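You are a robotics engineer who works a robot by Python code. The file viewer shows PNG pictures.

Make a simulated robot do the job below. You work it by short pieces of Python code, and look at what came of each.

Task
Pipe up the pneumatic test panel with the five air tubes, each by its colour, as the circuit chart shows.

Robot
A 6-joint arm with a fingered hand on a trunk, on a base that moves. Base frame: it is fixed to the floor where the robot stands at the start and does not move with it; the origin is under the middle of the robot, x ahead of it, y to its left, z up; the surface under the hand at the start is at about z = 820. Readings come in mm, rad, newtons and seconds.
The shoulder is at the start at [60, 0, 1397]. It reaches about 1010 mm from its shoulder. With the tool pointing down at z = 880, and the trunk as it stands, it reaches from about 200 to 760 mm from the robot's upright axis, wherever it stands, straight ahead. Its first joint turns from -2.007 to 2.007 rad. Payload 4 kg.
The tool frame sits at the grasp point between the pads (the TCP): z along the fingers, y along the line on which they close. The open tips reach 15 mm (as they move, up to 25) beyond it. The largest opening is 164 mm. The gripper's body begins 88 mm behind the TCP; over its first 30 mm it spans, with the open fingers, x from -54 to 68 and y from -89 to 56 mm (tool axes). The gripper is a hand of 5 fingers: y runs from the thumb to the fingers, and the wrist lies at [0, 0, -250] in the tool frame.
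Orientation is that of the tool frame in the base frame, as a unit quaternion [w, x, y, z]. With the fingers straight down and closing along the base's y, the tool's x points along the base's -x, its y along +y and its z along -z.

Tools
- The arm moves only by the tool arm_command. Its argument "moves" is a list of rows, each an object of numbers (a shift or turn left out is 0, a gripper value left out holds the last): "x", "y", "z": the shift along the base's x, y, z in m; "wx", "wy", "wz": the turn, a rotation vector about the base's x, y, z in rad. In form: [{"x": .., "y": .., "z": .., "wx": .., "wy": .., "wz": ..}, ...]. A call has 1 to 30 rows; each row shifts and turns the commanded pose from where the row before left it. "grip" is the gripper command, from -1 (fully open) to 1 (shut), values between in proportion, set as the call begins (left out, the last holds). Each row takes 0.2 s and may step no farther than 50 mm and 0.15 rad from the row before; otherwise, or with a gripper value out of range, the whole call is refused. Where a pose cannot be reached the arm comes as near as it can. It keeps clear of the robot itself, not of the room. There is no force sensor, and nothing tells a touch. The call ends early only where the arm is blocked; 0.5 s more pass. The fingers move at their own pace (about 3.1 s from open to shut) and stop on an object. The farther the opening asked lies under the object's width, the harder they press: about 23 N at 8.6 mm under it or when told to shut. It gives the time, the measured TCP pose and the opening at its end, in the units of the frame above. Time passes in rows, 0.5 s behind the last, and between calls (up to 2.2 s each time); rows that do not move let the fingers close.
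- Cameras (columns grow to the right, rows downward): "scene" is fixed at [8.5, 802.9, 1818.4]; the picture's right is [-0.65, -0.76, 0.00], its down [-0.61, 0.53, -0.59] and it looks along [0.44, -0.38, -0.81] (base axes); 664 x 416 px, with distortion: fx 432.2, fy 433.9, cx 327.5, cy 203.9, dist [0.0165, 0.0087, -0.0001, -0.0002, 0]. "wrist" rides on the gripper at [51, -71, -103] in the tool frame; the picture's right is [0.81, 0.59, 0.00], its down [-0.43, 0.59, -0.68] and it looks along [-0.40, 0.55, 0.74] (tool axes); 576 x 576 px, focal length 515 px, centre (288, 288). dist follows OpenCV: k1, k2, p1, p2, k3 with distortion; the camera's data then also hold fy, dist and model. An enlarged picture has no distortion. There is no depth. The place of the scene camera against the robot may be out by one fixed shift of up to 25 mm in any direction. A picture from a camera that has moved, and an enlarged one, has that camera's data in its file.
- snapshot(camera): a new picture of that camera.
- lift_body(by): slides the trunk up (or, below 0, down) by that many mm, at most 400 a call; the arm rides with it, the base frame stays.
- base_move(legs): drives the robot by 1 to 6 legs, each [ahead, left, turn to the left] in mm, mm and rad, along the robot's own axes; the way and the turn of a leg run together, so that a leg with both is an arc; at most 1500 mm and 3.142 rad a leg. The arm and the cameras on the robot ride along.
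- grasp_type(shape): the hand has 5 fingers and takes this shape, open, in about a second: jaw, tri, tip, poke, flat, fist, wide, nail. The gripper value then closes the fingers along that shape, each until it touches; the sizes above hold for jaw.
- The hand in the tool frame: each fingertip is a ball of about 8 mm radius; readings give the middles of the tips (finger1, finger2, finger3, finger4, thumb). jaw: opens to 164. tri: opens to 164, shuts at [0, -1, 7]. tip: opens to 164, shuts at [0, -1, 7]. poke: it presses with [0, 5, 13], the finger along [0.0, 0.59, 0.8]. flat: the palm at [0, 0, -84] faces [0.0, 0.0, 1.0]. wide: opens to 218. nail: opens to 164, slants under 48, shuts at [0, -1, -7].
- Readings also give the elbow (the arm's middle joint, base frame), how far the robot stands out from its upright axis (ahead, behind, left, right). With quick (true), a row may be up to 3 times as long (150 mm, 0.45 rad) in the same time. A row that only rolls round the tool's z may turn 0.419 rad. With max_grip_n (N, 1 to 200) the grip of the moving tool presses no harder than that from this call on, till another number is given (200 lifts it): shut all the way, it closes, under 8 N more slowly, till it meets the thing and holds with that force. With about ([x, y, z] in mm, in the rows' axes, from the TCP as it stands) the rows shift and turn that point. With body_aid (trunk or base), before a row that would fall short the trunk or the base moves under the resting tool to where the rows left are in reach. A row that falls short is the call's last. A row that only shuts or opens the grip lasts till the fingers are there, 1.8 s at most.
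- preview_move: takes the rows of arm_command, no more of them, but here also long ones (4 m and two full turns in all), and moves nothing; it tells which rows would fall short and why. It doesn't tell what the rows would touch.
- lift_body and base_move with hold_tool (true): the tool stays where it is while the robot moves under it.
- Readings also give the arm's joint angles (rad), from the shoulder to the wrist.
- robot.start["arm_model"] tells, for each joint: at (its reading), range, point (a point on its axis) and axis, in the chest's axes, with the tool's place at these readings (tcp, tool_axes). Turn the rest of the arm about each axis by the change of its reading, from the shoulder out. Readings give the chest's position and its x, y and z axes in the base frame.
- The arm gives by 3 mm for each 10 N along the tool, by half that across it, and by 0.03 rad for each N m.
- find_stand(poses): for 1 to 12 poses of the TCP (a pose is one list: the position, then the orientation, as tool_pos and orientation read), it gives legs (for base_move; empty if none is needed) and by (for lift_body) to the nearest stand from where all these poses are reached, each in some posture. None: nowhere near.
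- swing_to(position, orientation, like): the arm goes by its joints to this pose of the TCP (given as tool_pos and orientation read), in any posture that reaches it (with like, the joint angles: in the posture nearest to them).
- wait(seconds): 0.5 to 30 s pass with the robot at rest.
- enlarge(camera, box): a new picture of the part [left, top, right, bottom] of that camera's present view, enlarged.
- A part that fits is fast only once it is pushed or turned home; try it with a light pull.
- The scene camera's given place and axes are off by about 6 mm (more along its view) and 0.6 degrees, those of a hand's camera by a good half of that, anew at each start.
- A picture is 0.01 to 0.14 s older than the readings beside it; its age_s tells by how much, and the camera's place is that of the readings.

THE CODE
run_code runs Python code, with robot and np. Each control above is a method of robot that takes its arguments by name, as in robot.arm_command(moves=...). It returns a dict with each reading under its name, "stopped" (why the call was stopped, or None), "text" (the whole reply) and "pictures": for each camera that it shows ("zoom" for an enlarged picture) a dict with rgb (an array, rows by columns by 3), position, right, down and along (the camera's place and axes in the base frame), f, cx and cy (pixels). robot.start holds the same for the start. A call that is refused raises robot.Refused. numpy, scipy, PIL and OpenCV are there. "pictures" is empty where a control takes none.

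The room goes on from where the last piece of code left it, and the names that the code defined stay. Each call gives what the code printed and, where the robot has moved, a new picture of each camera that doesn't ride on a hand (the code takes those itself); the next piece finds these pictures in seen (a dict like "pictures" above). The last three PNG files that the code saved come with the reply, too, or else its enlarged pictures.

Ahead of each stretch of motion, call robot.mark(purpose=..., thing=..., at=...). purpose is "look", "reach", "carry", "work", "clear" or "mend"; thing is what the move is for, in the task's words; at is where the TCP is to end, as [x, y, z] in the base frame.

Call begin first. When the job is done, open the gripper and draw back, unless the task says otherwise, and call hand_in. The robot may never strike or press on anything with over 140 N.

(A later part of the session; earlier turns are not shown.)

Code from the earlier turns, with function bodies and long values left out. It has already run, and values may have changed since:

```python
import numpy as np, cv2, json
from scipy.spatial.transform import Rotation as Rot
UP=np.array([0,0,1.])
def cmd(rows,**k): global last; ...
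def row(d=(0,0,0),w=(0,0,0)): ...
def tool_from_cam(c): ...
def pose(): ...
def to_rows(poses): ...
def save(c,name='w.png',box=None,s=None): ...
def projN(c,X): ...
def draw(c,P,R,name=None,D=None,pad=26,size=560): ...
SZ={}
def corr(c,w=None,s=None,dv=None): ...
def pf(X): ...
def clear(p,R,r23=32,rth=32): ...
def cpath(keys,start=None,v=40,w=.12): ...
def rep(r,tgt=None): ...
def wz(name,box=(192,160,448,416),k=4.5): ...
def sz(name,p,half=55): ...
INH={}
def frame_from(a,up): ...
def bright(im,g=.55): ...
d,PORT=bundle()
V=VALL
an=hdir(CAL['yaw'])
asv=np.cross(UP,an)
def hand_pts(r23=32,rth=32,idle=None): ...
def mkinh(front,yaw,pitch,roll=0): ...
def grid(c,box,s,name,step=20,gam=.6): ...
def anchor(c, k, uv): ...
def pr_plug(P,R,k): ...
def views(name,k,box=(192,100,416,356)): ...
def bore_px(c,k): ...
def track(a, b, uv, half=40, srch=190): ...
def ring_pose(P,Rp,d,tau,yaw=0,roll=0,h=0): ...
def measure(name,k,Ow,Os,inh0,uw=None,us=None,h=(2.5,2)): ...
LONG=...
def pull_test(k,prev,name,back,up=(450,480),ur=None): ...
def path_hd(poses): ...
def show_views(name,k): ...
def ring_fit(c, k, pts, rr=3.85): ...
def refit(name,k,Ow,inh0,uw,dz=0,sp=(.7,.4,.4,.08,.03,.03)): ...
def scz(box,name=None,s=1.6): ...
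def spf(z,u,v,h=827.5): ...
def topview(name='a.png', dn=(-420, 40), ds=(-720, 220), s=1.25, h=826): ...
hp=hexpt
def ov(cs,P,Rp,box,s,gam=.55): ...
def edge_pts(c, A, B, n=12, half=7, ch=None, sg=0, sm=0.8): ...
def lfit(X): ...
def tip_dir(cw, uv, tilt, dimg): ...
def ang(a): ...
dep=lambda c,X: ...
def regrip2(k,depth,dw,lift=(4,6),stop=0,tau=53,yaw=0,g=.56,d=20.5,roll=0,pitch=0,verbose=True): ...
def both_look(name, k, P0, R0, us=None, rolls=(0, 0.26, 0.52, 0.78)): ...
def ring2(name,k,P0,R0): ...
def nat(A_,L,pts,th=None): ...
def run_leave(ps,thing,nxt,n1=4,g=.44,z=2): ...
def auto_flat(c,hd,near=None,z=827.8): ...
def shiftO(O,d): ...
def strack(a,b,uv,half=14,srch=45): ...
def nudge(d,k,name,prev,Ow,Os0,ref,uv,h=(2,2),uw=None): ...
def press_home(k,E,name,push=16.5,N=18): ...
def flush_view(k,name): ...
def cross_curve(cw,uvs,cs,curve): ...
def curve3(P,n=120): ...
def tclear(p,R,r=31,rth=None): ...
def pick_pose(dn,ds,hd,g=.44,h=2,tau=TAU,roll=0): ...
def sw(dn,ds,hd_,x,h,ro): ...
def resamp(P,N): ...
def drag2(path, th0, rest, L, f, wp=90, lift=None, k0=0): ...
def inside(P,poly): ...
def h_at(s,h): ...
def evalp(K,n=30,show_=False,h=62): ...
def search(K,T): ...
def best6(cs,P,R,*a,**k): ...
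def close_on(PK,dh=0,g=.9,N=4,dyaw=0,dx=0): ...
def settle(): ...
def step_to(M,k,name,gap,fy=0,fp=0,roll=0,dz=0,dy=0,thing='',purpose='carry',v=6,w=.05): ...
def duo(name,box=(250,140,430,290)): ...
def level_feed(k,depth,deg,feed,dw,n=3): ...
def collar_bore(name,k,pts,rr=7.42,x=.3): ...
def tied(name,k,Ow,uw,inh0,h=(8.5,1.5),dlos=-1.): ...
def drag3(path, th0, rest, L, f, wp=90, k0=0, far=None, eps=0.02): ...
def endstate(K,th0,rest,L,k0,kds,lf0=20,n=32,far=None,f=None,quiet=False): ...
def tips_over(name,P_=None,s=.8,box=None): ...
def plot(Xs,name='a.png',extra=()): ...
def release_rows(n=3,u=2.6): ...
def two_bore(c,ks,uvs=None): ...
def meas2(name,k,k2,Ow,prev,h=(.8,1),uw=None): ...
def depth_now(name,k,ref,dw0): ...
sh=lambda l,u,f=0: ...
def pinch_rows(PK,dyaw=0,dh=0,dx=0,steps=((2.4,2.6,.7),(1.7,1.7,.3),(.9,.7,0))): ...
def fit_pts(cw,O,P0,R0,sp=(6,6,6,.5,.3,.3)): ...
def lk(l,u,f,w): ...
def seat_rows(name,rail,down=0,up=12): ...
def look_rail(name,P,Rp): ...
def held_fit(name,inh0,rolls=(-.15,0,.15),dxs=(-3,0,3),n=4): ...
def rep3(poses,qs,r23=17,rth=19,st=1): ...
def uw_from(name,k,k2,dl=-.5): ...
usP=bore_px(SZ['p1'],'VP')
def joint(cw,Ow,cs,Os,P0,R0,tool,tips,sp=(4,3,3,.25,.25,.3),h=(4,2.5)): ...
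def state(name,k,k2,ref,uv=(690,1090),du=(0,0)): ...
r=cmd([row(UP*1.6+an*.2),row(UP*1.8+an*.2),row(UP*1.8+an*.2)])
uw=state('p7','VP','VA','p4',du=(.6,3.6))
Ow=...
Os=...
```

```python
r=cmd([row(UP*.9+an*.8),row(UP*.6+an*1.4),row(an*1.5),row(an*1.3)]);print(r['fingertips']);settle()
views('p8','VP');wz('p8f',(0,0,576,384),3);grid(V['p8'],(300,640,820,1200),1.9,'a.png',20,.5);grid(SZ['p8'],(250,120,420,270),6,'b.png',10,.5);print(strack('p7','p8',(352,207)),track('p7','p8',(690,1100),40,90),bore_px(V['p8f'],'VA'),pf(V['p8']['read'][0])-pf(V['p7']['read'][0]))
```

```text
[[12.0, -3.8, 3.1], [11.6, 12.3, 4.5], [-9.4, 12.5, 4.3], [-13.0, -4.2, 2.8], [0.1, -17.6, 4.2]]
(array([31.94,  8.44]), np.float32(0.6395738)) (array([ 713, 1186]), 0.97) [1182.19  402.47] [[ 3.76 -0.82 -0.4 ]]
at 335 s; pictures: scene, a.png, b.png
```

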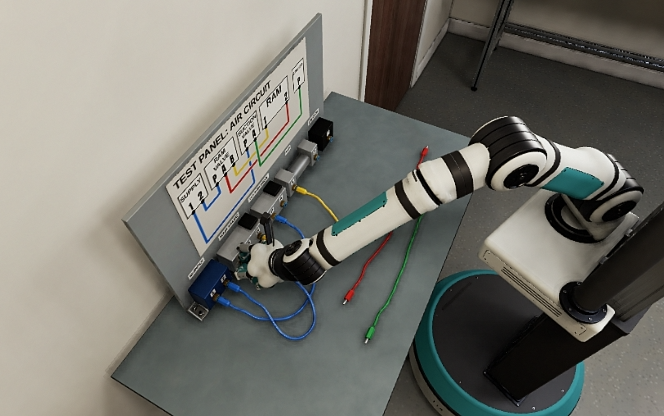

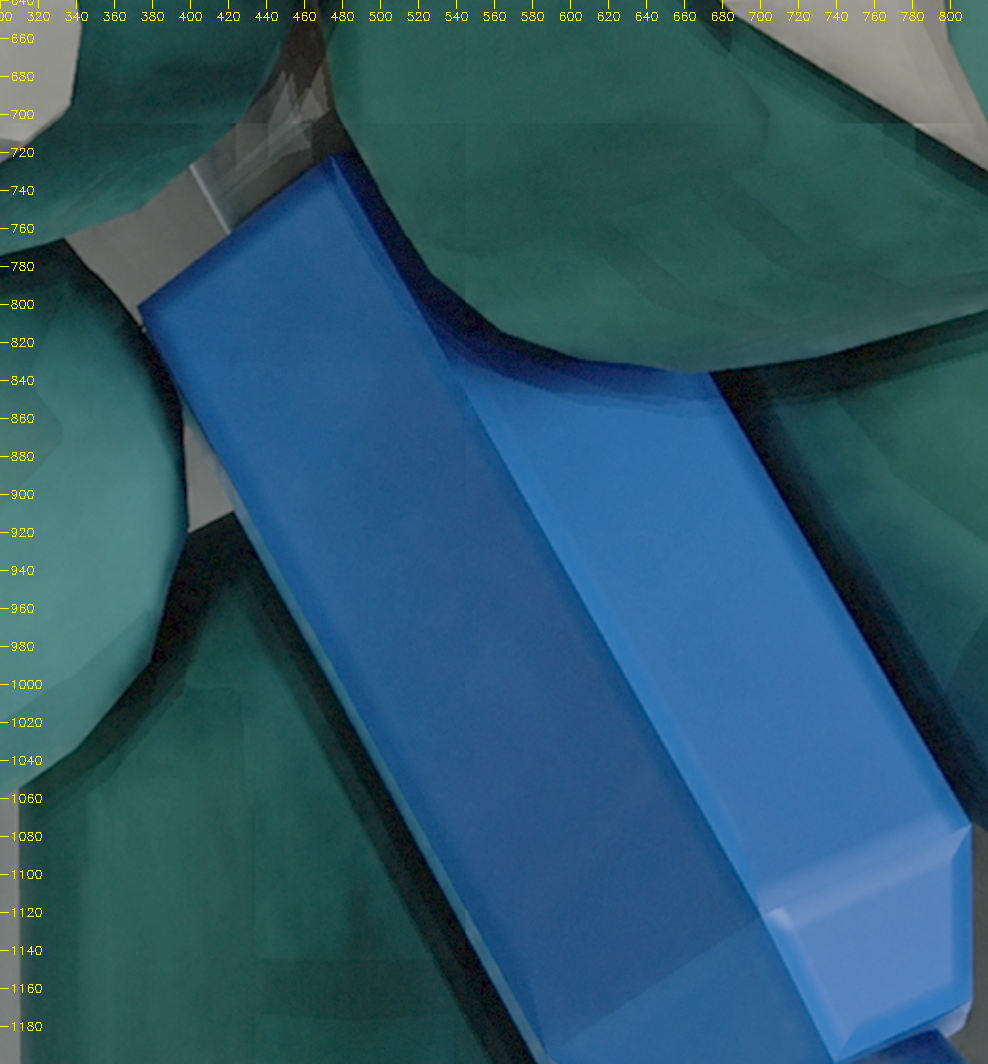

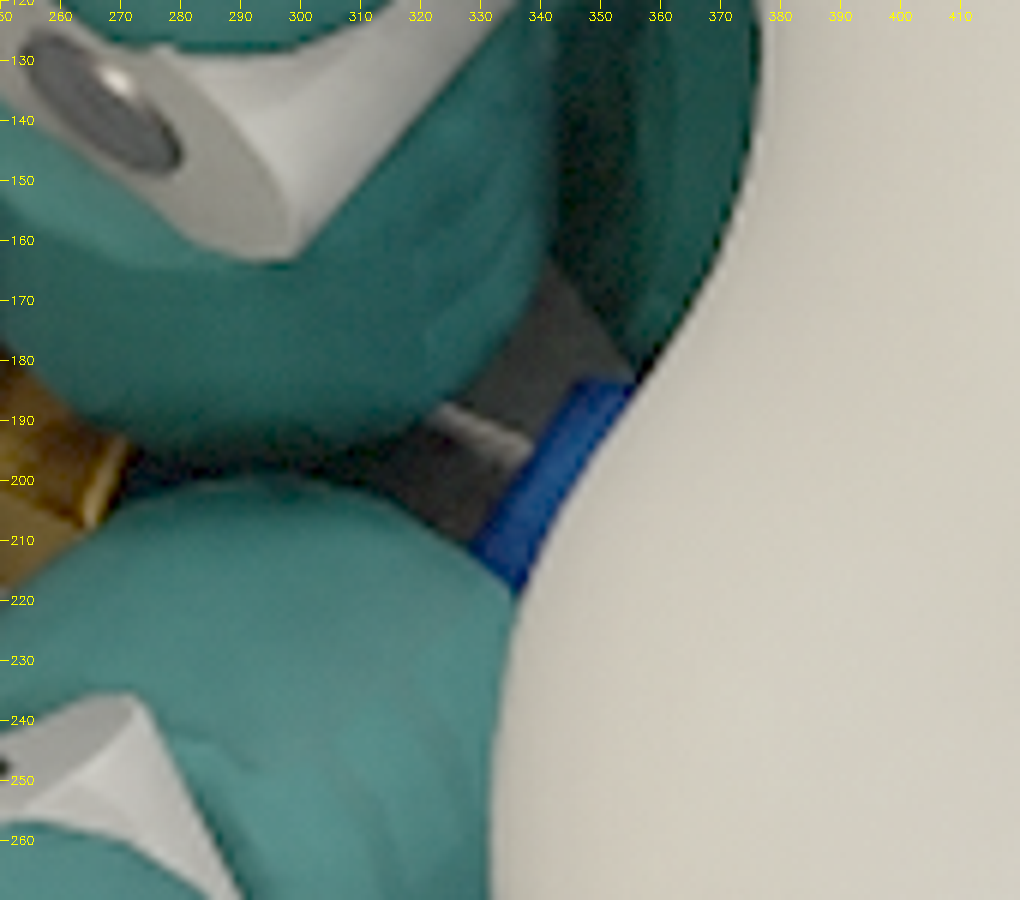

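```python
uw=uw_from('p8','VP','VA')+(.6,3.6)
Ow=[('p',hp(-24,60),(702,1121),2),('p',hp(-24,120),(811,1075),2),('p',hp(-28,120,5),(812,1166),2),('p',hp(-28,60,5),(739,1200),2.5),('p',hp(0,0),(372,801),1.5),('p',hp(0,60),(476,721),2),('l',(hp(-24,60),hp(0,60)),[(556,868)],2),('l',(hp(-24,0),hp(0,0)),[(424,893),(588,1195)],2),('l',(hp(-24,120),hp(0,120)),[(674,838)],1.5),('s',-1,[(400,727),(420,762)],1.5)]
Os=[('s',1,[(324,187),(338.5,193.5)],.8),('p',hp(0,60),(345.5,183),1.2),('l',(hp(0,0),hp(0,60)),[(328,210),(338,194)],.8)]
M=measure('p8','VP',Ow,Os,mkinh((10,1,-5),4,-4,58),uw=uw,us=usP,h=(-4,4))
```

```text
bore px [410.8 627.4] offset [-1.1 -0.  -0.3]
res [-0.4  0.5  0.1 -0.4 -0.1  0.1  0.2 -0.2 -0.1 -0.4 -0.6 -0.1 -0.8  0.6 -0.1 -0.2 -0.2  0.2  0.3 -0.   0.6 -0.4 -0.4 -0.8 -0.6  0.3  0.3 -0.1  0.3 -0.2  0.2
 -0.8 -0.7]
sd [0.12 0.27 0.33 0.01 0.01 0.01 0.37] dlos 0.22
tip rel port (in,left,up) [4.3 0.1 0.1] yaw(left+),pitch(down+),roll [ 0.6  5.6 56.9]
front(level frame) [ 7.39  1.14 -5.73] tip [20.81  2.57 -6.17] yaw,pitch(down+),roll [ 6.06  1.85 56.09]
   finger 1 in plug frame [-13.55 -11.95   5.64]
   finger 2 in plug frame [-11.61  -0.24 -11.68]
   finger 4 in plug frame [ 7.   12.12 10.61]
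at 335 s; pictures: a.png
```

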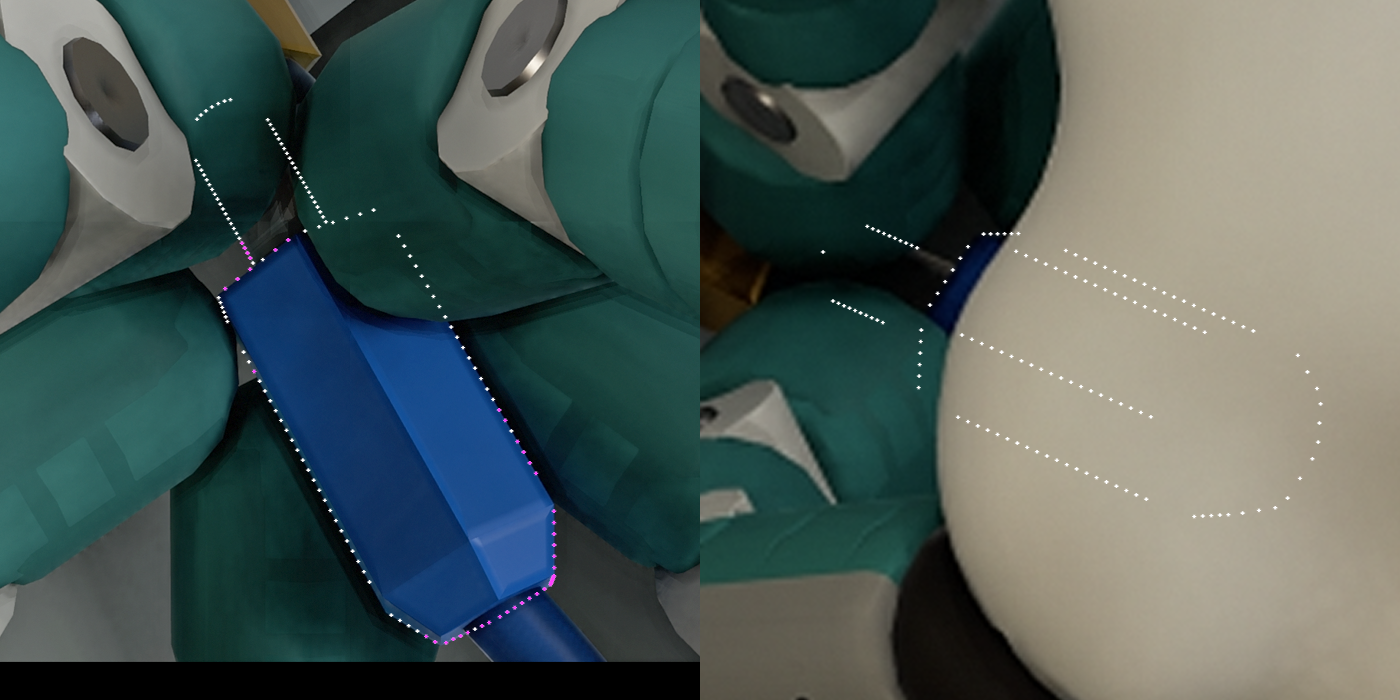

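```python
p,R=pose();th_=p+R@np.array([0,-17.6,4.2]);ps=[(p,R)]
for a in(4,9,14):
    D=Rot.from_rotvec(-asv*np.radians(a)).as_matrix();ps.append((th_+D@(p-th_)+UP*a/14*.3,D@R))
print([np.degrees(np.arccos(-P_[1][2,2])).round(0) for P_ in ps],[clear(P_[0]+M[4],P_[1],17.8,17.8) for P_ in ps]);t=robot.preview_move(moves=to_rows(ps))['text'];print(t[:22])
if t.startswith('every') and np.degrees(np.arccos(-ps[-1][1][2,2]))>50:
    robot.mark(purpose='reach',thing='second blue tube: change to the ring grip at '+LONG['VP'],at=ps[-1][0].tolist());r=cmd(to_rows(ps),grip=.76,max_grip_n=4);print(r['fingertips']);settle()
    c,z=views('p9','VP');save(bright(c['rgb'],.6),'a.png',s=.75);grid(z,(250,120,450,300),5,'b.png',10,.5)
```

```text
[np.float64(43.0), np.float64(47.0), np.float64(52.0), np.float64(57.0)] [(np.float64(-1.7), 'th', 'VP'), (np.float64(-1.6), 'th', 'VP'), (np.float64(-1.6), 'th', 'VP'), (np.float64(-1.5), 'th', 'VP')]
every row is in reach

[[11.7, -3.6, 4.6], [11.2, 12.8, 5.3], [-9.4, 12.5, 4.3], [-12.4, -4.8, 3.9], [-0.5, -16.1, 5.2]]
at 338 s; pictures: scene, a.png, b.png
```

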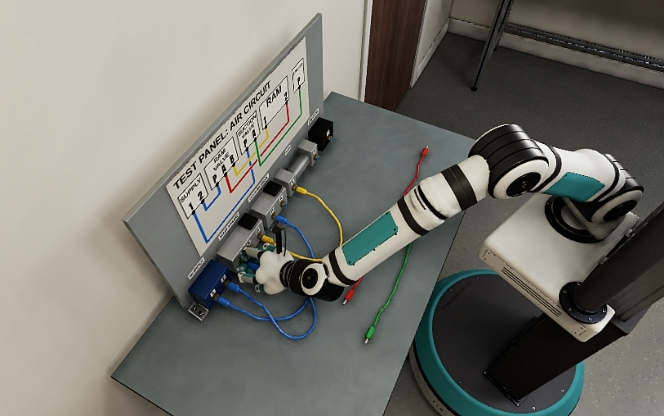

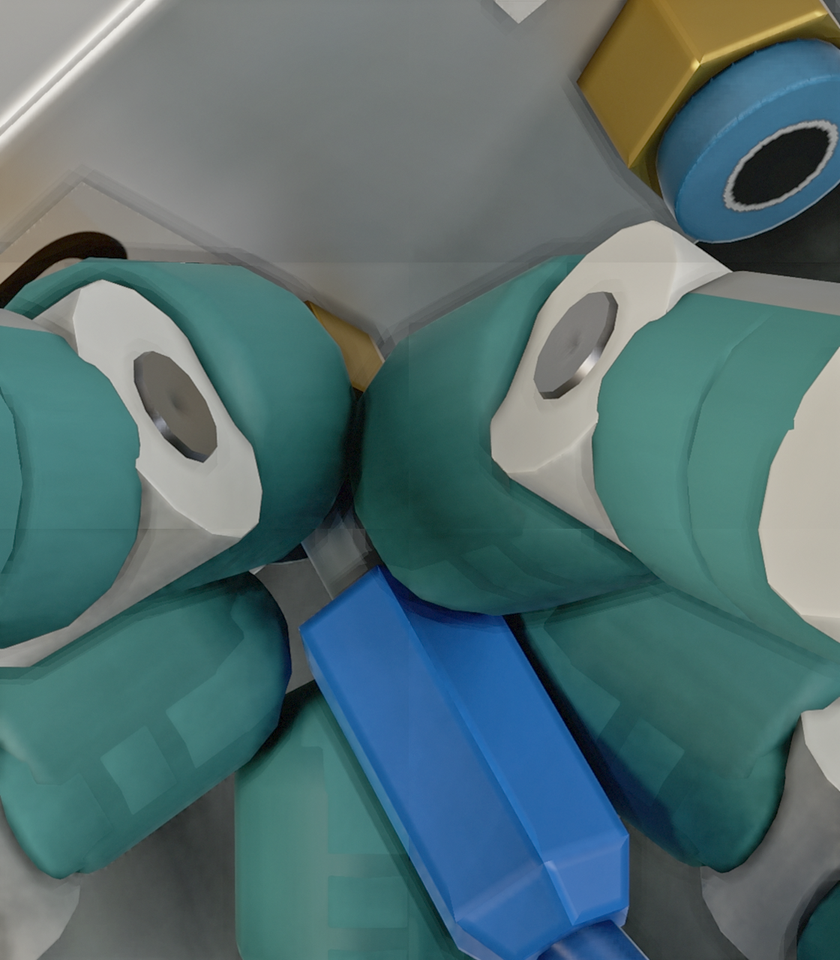

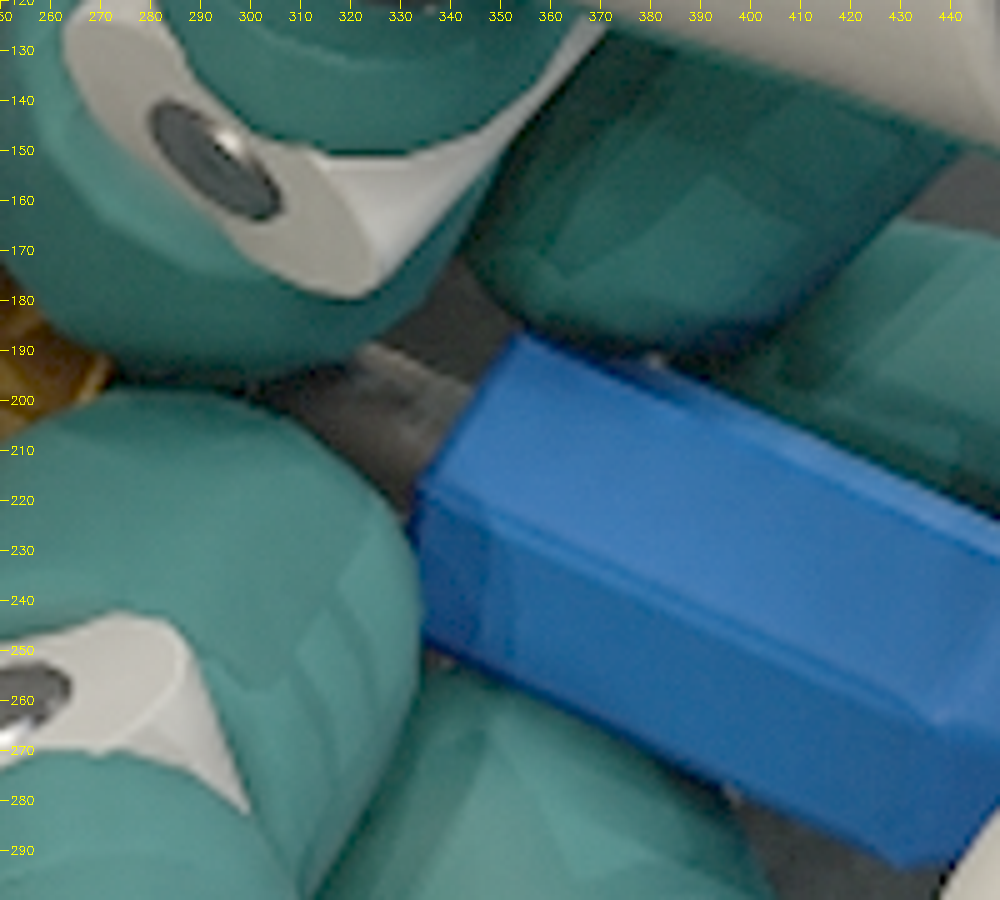

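```python
s=1/.75
Ow=[('p',hp(0,0),(301*s,631*s),2),('p',hp(0,60),(381*s,567*s),2.5),('p',hp(-24,60),(544*s,863*s),3),('p',hp(-24,120),(628*s,836*s),3),('p',hp(-28,60,5),(576*s,925*s),3),('p',hp(-28,120,5),(627*s,907*s),3),('p',hp(-24,0),(453*s,928*s),4),('l',(hp(-24,120),hp(0,120)),[(504*s,617*s)],2)]
Os=[('s',1,[(324,188),(345,197.5)],.8),('p',hp(0,60),(353.5,186),1),('p',hp(0,0),(333.5,215.5),1),('p',hp(-24,0),(437,264),1.5),('p',hp(-24,-60),(431,294),1),('l',(hp(-24,-60),hp(0,-60)),[(340,251),(395,276.5)],.6),('l',(hp(-24,120),hp(0,120)),[(400,200),(449,223.5)],.8)]
def uw_same(name,k,k2,dl=-.5):
    c=V[name];cw,dw=anchor(c,k2,bore_px(c,k2));los=PORT[k2]-cw['position'];cw['position']=cw['position']+los/np.linalg.norm(los)*dl;return projN(cw,PORT[k][None])[0]
uw=uw_same('p9','VP','VA');M=measure('p9','VP',Ow,Os,mkinh((5,1,-5),4,8,58),uw=uw,us=usP,h=(-5,6))
P,Rp,p,R,dw=M;F=frame_from(Rp[:,0],UP);print(((V['p9']['tips']@R.T+p-P)@F).round(1))
```

```text
bore px [437.5 676.3] offset [-1.9  0.6 -0.8]
res [-0.4 -1.8 -1.  -0.5 -0.1  0.4  0.8  0.1 -1.5  1.   1.1  0.2  1.  -1.5  0.2 -0.1  0.1  0.7  0.6  1.3  1.3  0.3  0.2  0.6 -0.4 -0.1  0.1  0.9 -0.1 -0.2 -0.4
  0.4  0.   0.2  0.1 -0.3 -0.2 -0.5]
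sd [0.09 0.12 0.09 0.01 0.01 0.01 0.42] dlos -0.34
tip rel port (in,left,up) [4.  0.  0.1] yaw(left+),pitch(down+),roll [ 2.  -1.9 59.2]
front(level frame) [ 4.16  0.63 -5.7 ] tip [17.39  2.49 -7.68] yaw,pitch(down+),roll [ 7.97  8.44 58.84]
   finger 1 in plug frame [ -9.39 -12.9    4.43]
   finger 2 in plug frame [ -7.21  -1.25 -12.45]
   finger 4 in plug frame [ 8.34 12.28  9.3 ]
[[ -0.8 -12.5   5.1]
 [ -9.4 -10.4  -8.8]
 [ -7.2  10.   -7.5]
 [  2.6  11.3   7.1]
 [  8.3  -1.7  15.3]]
at 338 s; pictures: a.png
```

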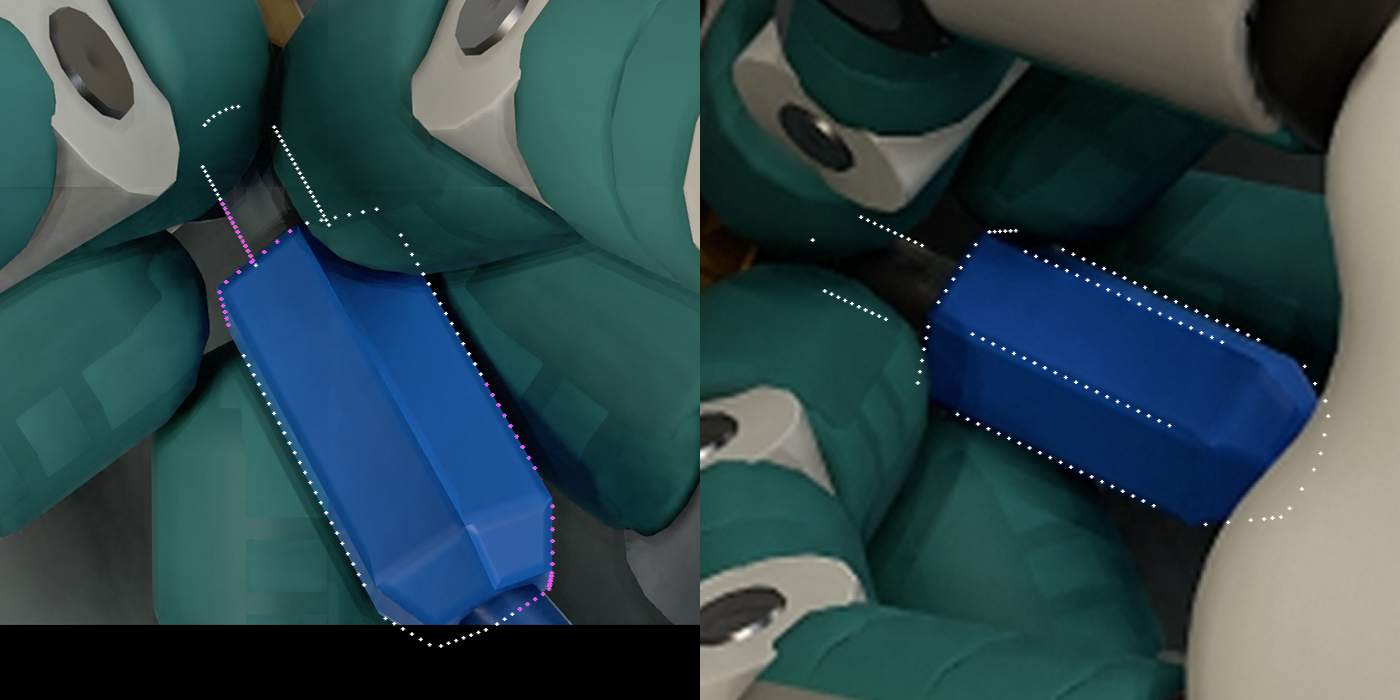

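```python
p,R=pose();th_=p+R@np.array([0,-16.1,5.2]);ps=[(p,R)]
for a,f_ in((2.5,.6),(4,1.0)):
    D=Rot.from_rotvec(-asv*np.radians(a)).as_matrix();ps.append((th_+D@(p-th_)+an*f_,D@R))
r=cmd(to_rows(ps),grip=.62,max_grip_n=4);print(r['fingertips']);settle()
c,z=views('p10','VP');print(strack('p9','p10',(380,225)));save(bright(c['rgb'],.6),'a.png',s=.75);grid(z,(250,120,470,320),4.5,'b.png',10,.5)
```

```text
[[22.3, -7.3, 7.1], [13.8, 19.0, 6.9], [-13.6, 19.3, 5.4], [-22.4, -7.6, 6.9], [-0.4, -21.7, 4.9]]
(array([ -7.69, -10.44]), np.float32(0.9740771))
at 339 s; pictures: scene, a.png, b.png
```

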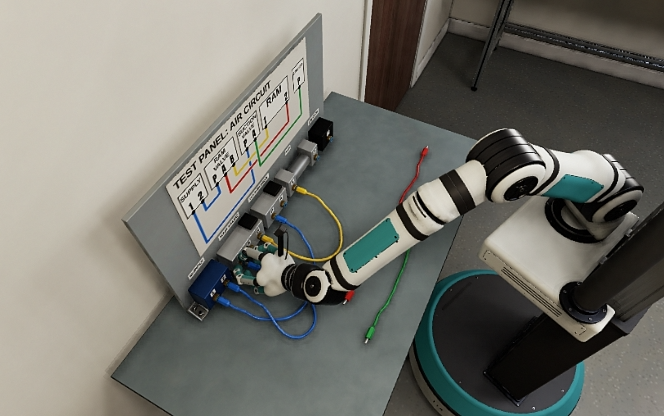

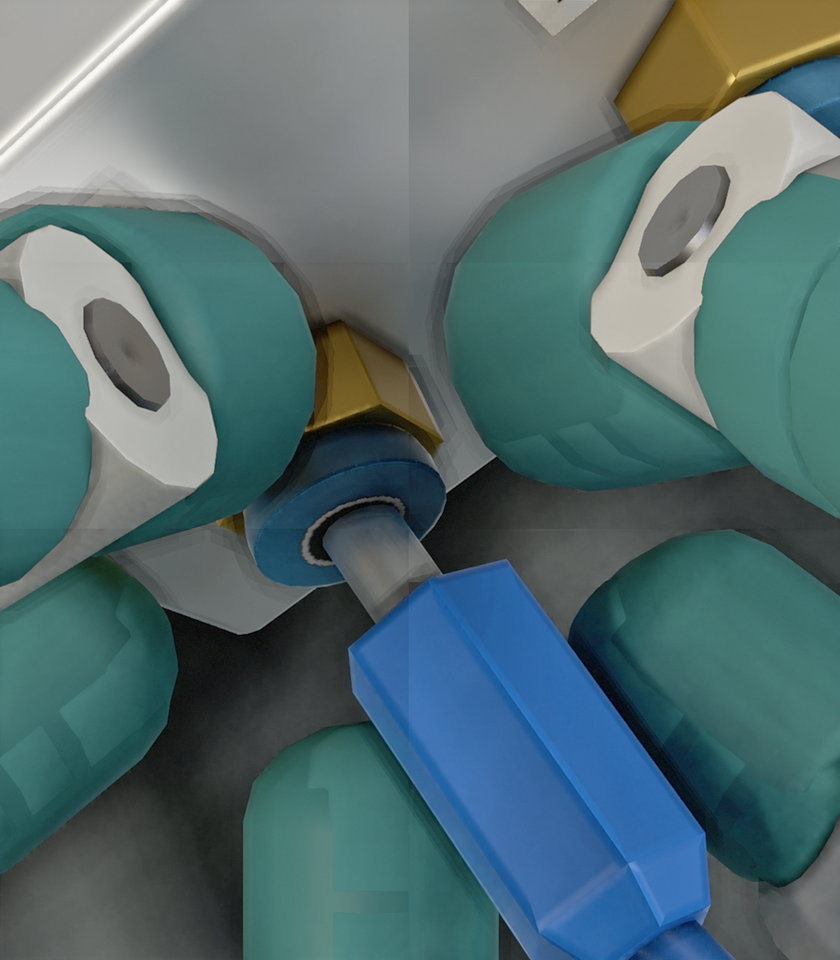

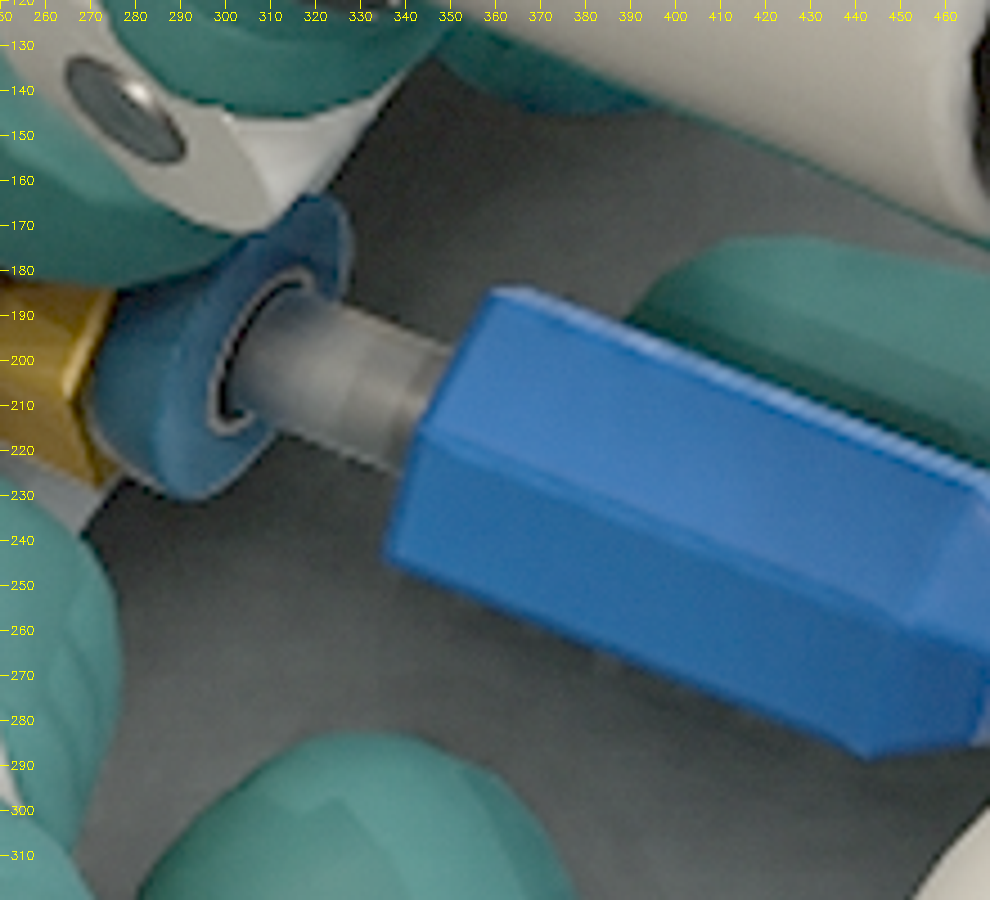

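```python
uw=ring_fit(V['p10'],'VP',np.array([(303,548),(312,524),(340,504),(375,497),(400,502),(407,512),(312,563)])/.75)
Ow=[('p',hp(0,0),(349*s,650*s),2),('p',hp(0,60),(431*s,577*s),2),('p',hp(0,120),(509*s,560*s),2),('p',hp(-24,60),(629*s,864*s),3),('p',hp(-24,120),(705*s,834*s),2.5),('p',hp(-28,60,5),(663*s,926*s),3),('p',hp(-28,120,5),(709*s,905*s),3),('p',hp(-24,0),(540*s,935*s),4),('s',1,[(405*s,520*s),(441*s,571*s)],2),('s',-1,[(326*s,548*s),(375*s,621*s)],2)]
Os=[('s',1,[(323,187.5),(350,197.5)],.7),('s',-1,[(310,213),(338,224.5)],.7),('p',hp(0,60),(359,184.5),1),('p',hp(0,0),(342.5,215),1),('p',hp(0,-60),(335.5,244),.8),('p',hp(-24,0),(451,259),1.5),('p',hp(-24,-60),(443,289),1),('l',(hp(-24,120),hp(0,120)),[(368,184),(465,222)],.8)]
M=measure('p10','VP',Ow,Os,INH['p9'],uw=uw,us=usP,h=(-10,10))
P,Rp,p,R,dw=M;F=frame_from(Rp[:,0],UP);print(((V['p10']['tips']@R.T+p-P)@F).round(1))
```

```text
ring res [1.3 2.4 2.6 0.5 1.8 4.8 5.9]
bore px [471.7 706.3] offset [-0.5  1.   0.1]
res [ 0.3 -1.5 -0.9  0.9 -0.5 -0.2  0.   0.   0.5 -0.1 -1.   0.7  1.1  0.3 -0.1 -0.6 -0.5 -0.4  0.4  0.2 -1.2 -0.1  0.9  0.5  0.5  0.1  0.5  0.  -0.1  0.9  0.2
 -0.3  0.4 -0.8  0.1  1.1 -1.  -0.5  1.4  0.3  0.2  0.2 -1.6  3.9 -0.4]
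sd [0.07 0.12 0.11 0.01 0.   0.01 0.37] dlos -1.58
tip rel port (in,left,up) [4.  0.1 0. ] yaw(left+),pitch(down+),roll [ 7.2 -7.3 62. ]
front(level frame) [ 1.37 -2.11 -5.06] tip [14.43  0.88 -6.7 ] yaw,pitch(down+),roll [12.89  6.99 63.23]
   finger 1 in plug frame [ -9.92 -17.46   1.63]
   finger 2 in plug frame [ -5.21  -4.07 -21.85]
   finger 4 in plug frame [14.87 16.84 10.01]
[[  3.4 -21.5   6.5]
 [ -9.9  -9.6 -14.7]
 [ -5.2  17.4 -13.8]
 [ 13.3  22.1   7.1]
 [ 14.9  -0.9  19.6]]
at 339 s; pictures: a.png
```

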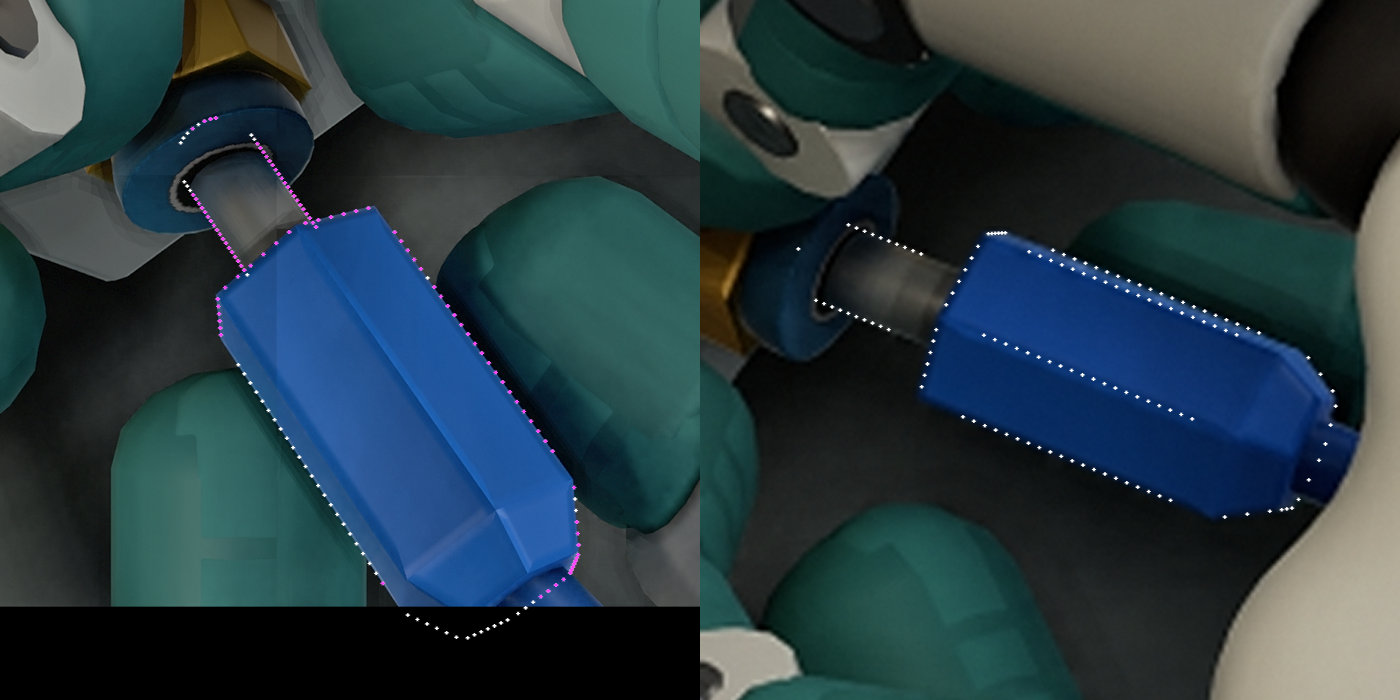

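```python
def plug_dist(P_,r_,P,Rp):
    o={}
    for nm,X in hand_pts(r_,r_).items():
        Y=(X@P_[1].T+P_[0]-P)@Rp;x=np.clip(Y[:,0],-120,0);rad=np.where(x>-26,7.2,3);o[nm]=round((np.hypot(np.hypot(Y[:,1],Y[:,2])-rad,Y[:,0]-x)-8.5).min(),1)
    return o
g=ring_pose(P,Rp,20.5,55,yaw=1,roll=0,h=1.2);g=(g[0]+asv*1.2,g[1]);ps=cpath([(g[0]-dw,g[1])],v=7,w=.06)
for i,P_ in enumerate(ps): print(plug_dist((P_[0]+dw,P_[1]),min(26,23.6+2*i),P,Rp),clear(P_[0]+dw,P_[1],min(26,23.6+2*i),min(26,23.6+2*i)))
print(robot.preview_move(moves=to_rows(ps))['text'][:22])
```

```text
{'f2': np.float64(1.3), 'f3': np.float64(7.0), 'th': np.float64(13.2), 'f1': np.float64(7.2), 'f4': np.float64(12.2)} (np.float64(-1.2), 'th', 'box1')
{'f2': np.float64(2.5), 'f3': np.float64(8.7), 'th': np.float64(13.6), 'f1': np.float64(9.0), 'f4': np.float64(12.9)} (np.float64(-1.1), 'f1', 'VA')
{'f2': np.float64(3.7), 'f3': np.float64(8.8), 'th': np.float64(11.1), 'f1': np.float64(9.3), 'f4': np.float64(11.3)} (np.float64(1.1), 'f1', 'VA')
{'f2': np.float64(3.6), 'f3': np.float64(8.3), 'th': np.float64(7.7), 'f1': np.float64(9.4), 'f4': np.float64(10.1)} (np.float64(1.6), 'th', 'VP')
{'f2': np.float64(7.7), 'f3': np.float64(7.8), 'th': np.float64(5.4), 'f1': np.float64(9.4), 'f4': np.float64(10.3)} (np.float64(3.6), 'th', 'VP')
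{'f2': np.float64(7.6), 'f3': np.float64(11.6), 'th': np.float64(4.8), 'f1': np.float64(9.3), 'f4': np.float64(10.4)} (np.float64(5.9), 'th', 'VP')
{'f2': np.float64(7.5), 'f3': np.float64(11.4), 'th': np.float64(4.7), 'f1': np.float64(9.3), 'f4': np.float64(10.5)} (np.float64(7.3), 'th', 'VP')
every row is in reach
at 339 s; pictures: scene
```

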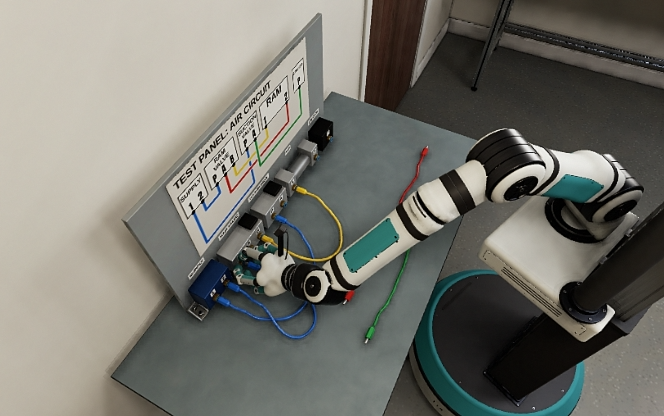

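```python
robot.mark(purpose='reach',thing='second blue tube: ring grip on its plug in '+LONG['VP'],at=g[0].tolist())
r=cmd(to_rows(ps),grip=.58,max_grip_n=4);rep(r);settle();c=wz('p11',(176,100,420,404),4.5);cw=corr(c);p,R=tool_from_cam(c);o=best6([cw],P-dw,Rp,n=12,sp=(1.5,1.5,1,.03,.02,.02))
Fa=frame_from(an,UP);e=Fa.T@(p+R@[0,0,7]-(o[1]-o[2][:,0]*20.5));print(round(o[0]),'centre rel. plug point',e.round(1),end=' ');pr_plug(o[1],o[2],'VP');save(draw(cw,o[1],o[2],size=800,pad=32),'a.png');z=sz('p11',PORT['VP']-an*6,28);save(bright(z['rgb'],.7),'b.png',s=1.3)
```

```text
t 341.0 stop None tcp [687.5  379.76 876.7 ] cam-tcp [688.46 375.61 876.7 ] w 34.3 q [-1.164, 0.813, 0.0, 1.543, 1.55, -0.607, 2.103]
 tips [15.4, 19.4, 6.0] [-14.7, 19.3, 6.3] [0.2, -25.8, 6.5]
56 centre rel. plug point [-0.1  1.2  2.1] tip rel port (in,left,up) [ 4.5 -1.9 -1. ] yaw(left+),pitch(down+),roll [ 8.7 -8.5 61.7]
at 341 s; pictures: scene, a.png, b.png
```

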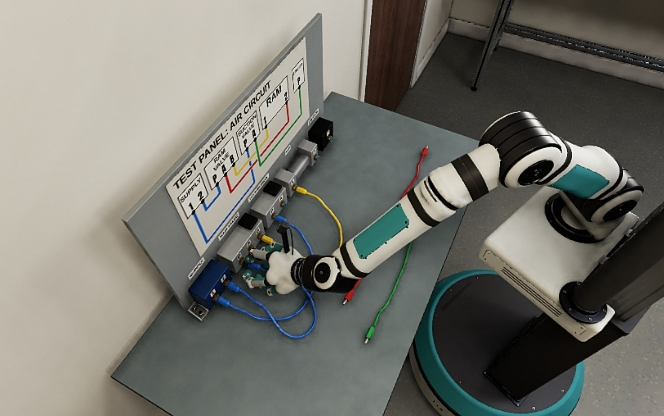

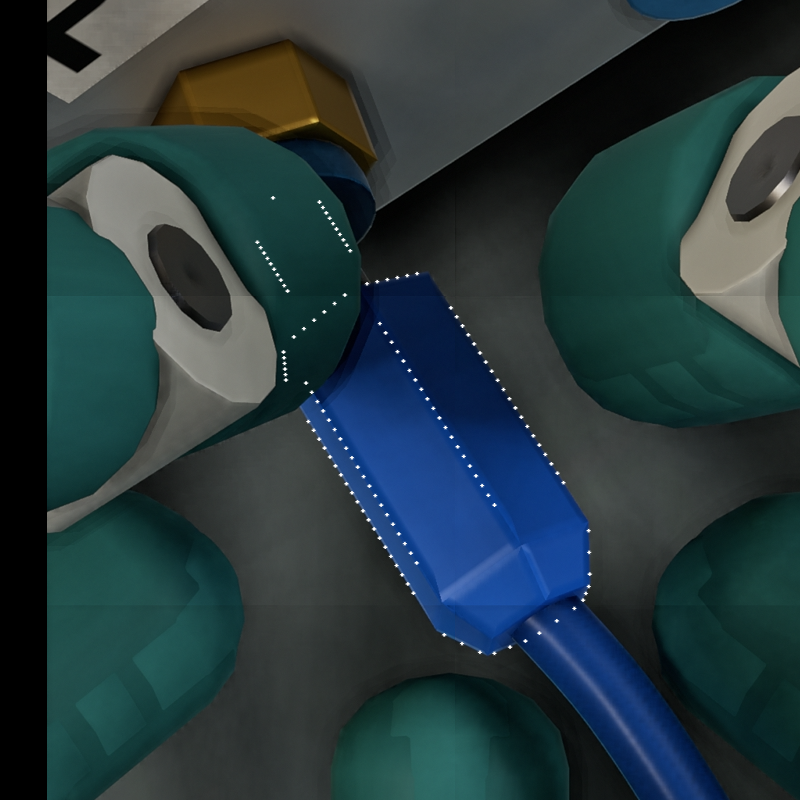

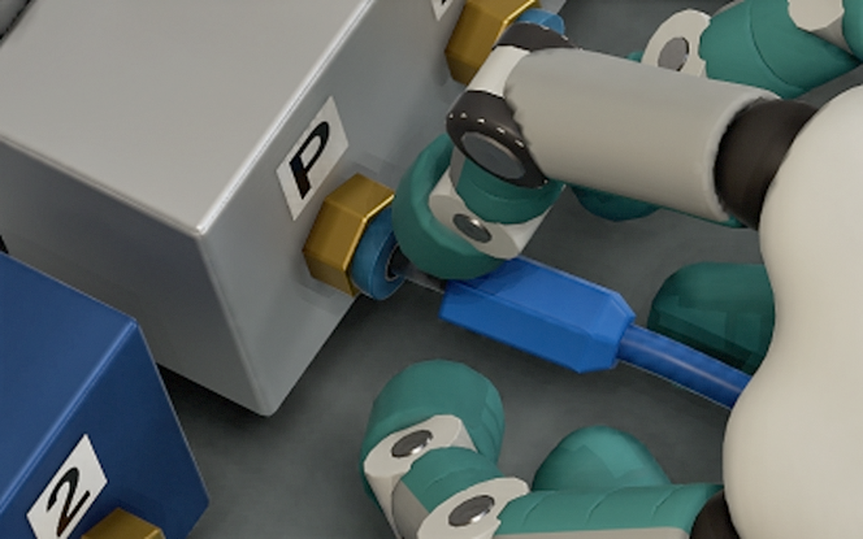

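```python
p,R=pose();robot.mark(purpose='work',thing='press the tube home in '+LONG['VP'],at=(p+an*9.5+asv*2.8+UP*3.4).tolist())
cor=asv*2.6+UP*3.2
r=cmd([row(),row(cor*.2),row(cor*.3+an*.5),row(cor*.3+an*.7),row(cor*.2+an*1.3),row(an*2.5),row(an*2.5)],grip=1,max_grip_n=18);rep(r);print(r['fingertips'],'moved',(pf(pose()[0])-pf(p)).round(1));settle();flush_view('VP','p12')
```

```text
t 343.8 stop None tcp [692.81 381.72 879.3 ] cam-tcp [692.4  379.4  880.51] w 9.8 q [-1.161, 0.822, 0.0, 1.517, 1.58, -0.606, 2.066]
 tips [8.2, 12.4, 7.4] [-9.3, 10.2, 5.8] [0.7, -10.5, 4.7]
[[11.2, -3.2, 5.3], [8.2, 12.4, 7.4], [-9.3, 10.2, 5.8], [-10.2, -2.5, 7.7], [0.7, -10.5, 4.7]] moved [[3.8 3.9 3.9]]
at 344 s; pictures: scene, a.png
```

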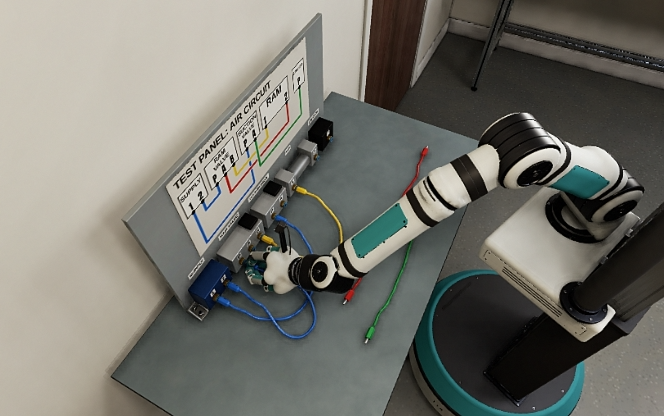

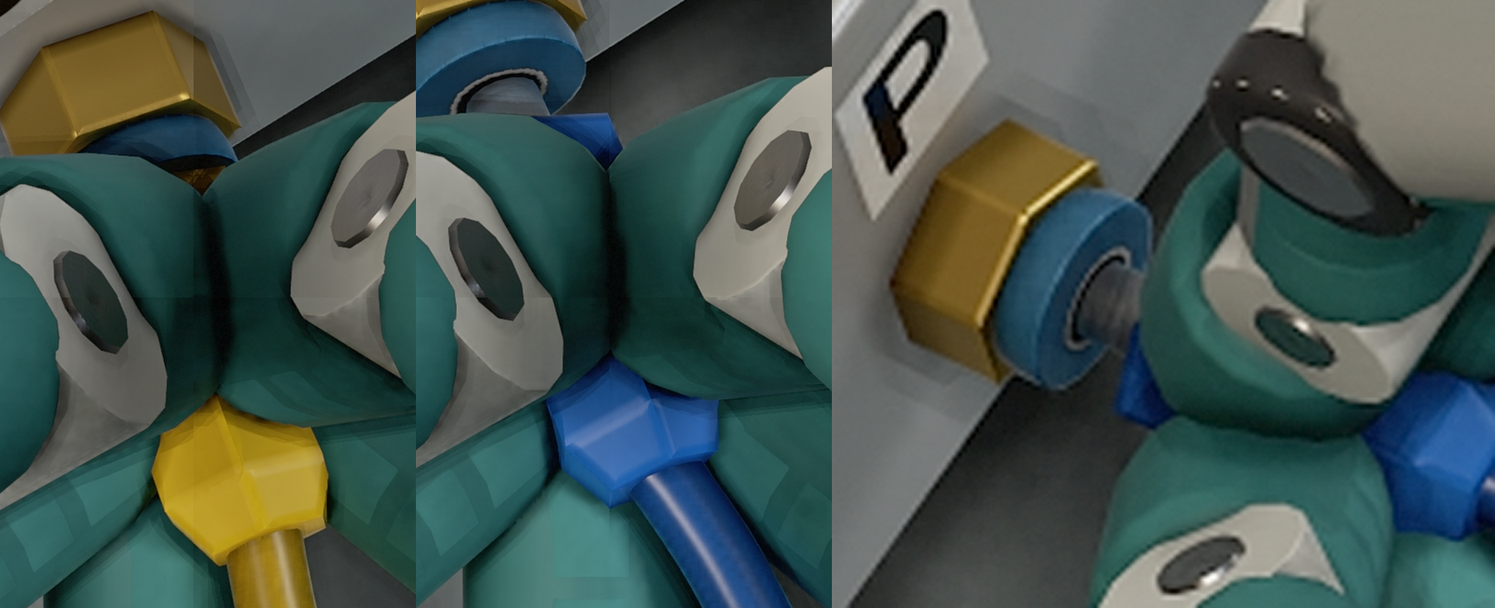

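```python
p,R=pose();r=cmd([row(an*2.2)]*5);rep(r);print(r['fingertips'],'moved',(pf(pose()[0])-pf(p)).round(1));settle();flush_view('VP','p13')
```

```text
t 345.0 stop None tcp [698.72 381.93 881.4 ] cam-tcp [698.4  380.6  881.05] w 9.7 q [-1.152, 0.834, 0.0, 1.491, 1.602, -0.597, 2.033]
 tips [8.2, 12.4, 7.4] [-9.5, 10.5, 7.7] [-0.4, -10.7, 4.9]
[[10.8, -2.6, 5.2], [8.2, 12.4, 7.4], [-9.5, 10.5, 7.7], [-10.2, -2.5, 7.7], [-0.4, -10.7, 4.9]] moved [[6.  1.3 0.5]]
at 345 s; pictures: scene, a.png
```

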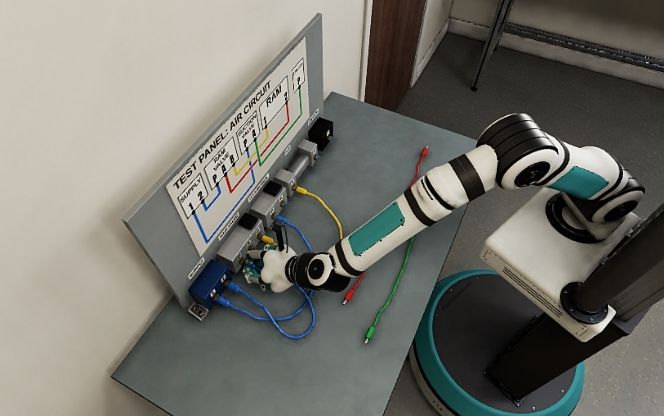

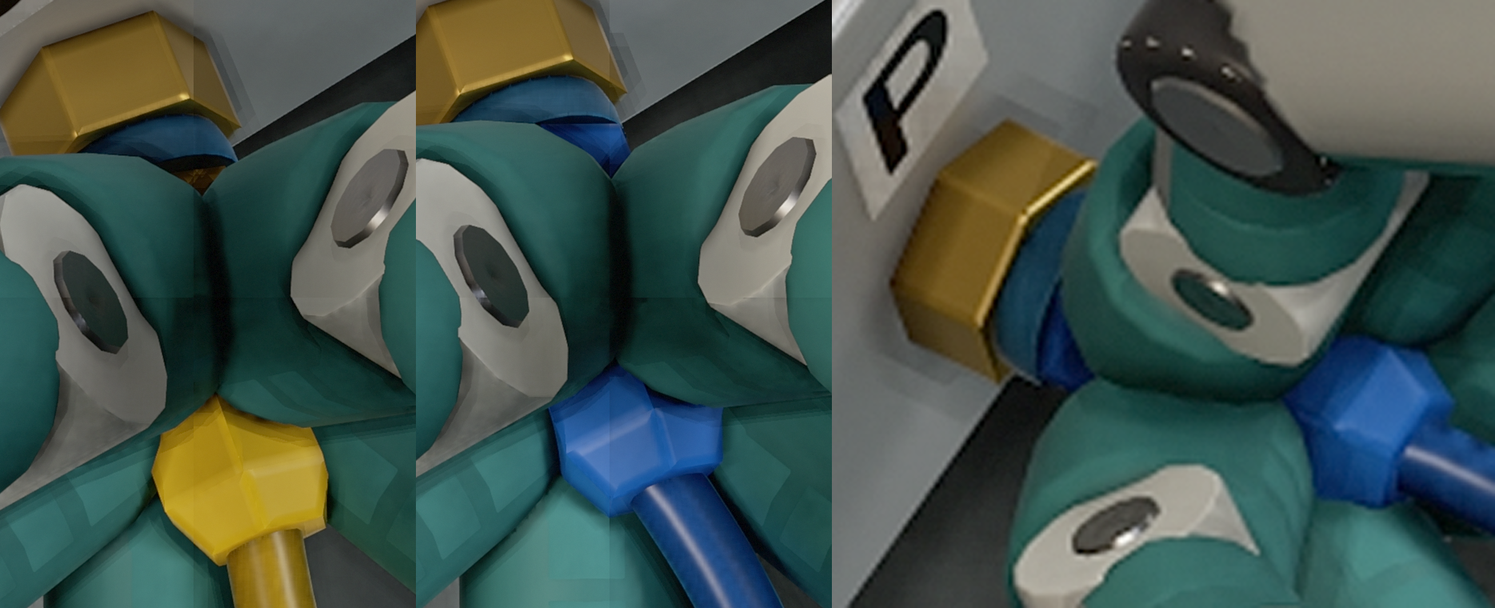

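```python
pull_test('VP','p13','p14',12.8,(470,505),(540,1030))
```

```text
moved [-1.1 -1.1 -0.1] of -12.8
port px [-18 -12] 1.0 plug px [-10 -21] 0.99
at 346 s; pictures: scene, a.png
```

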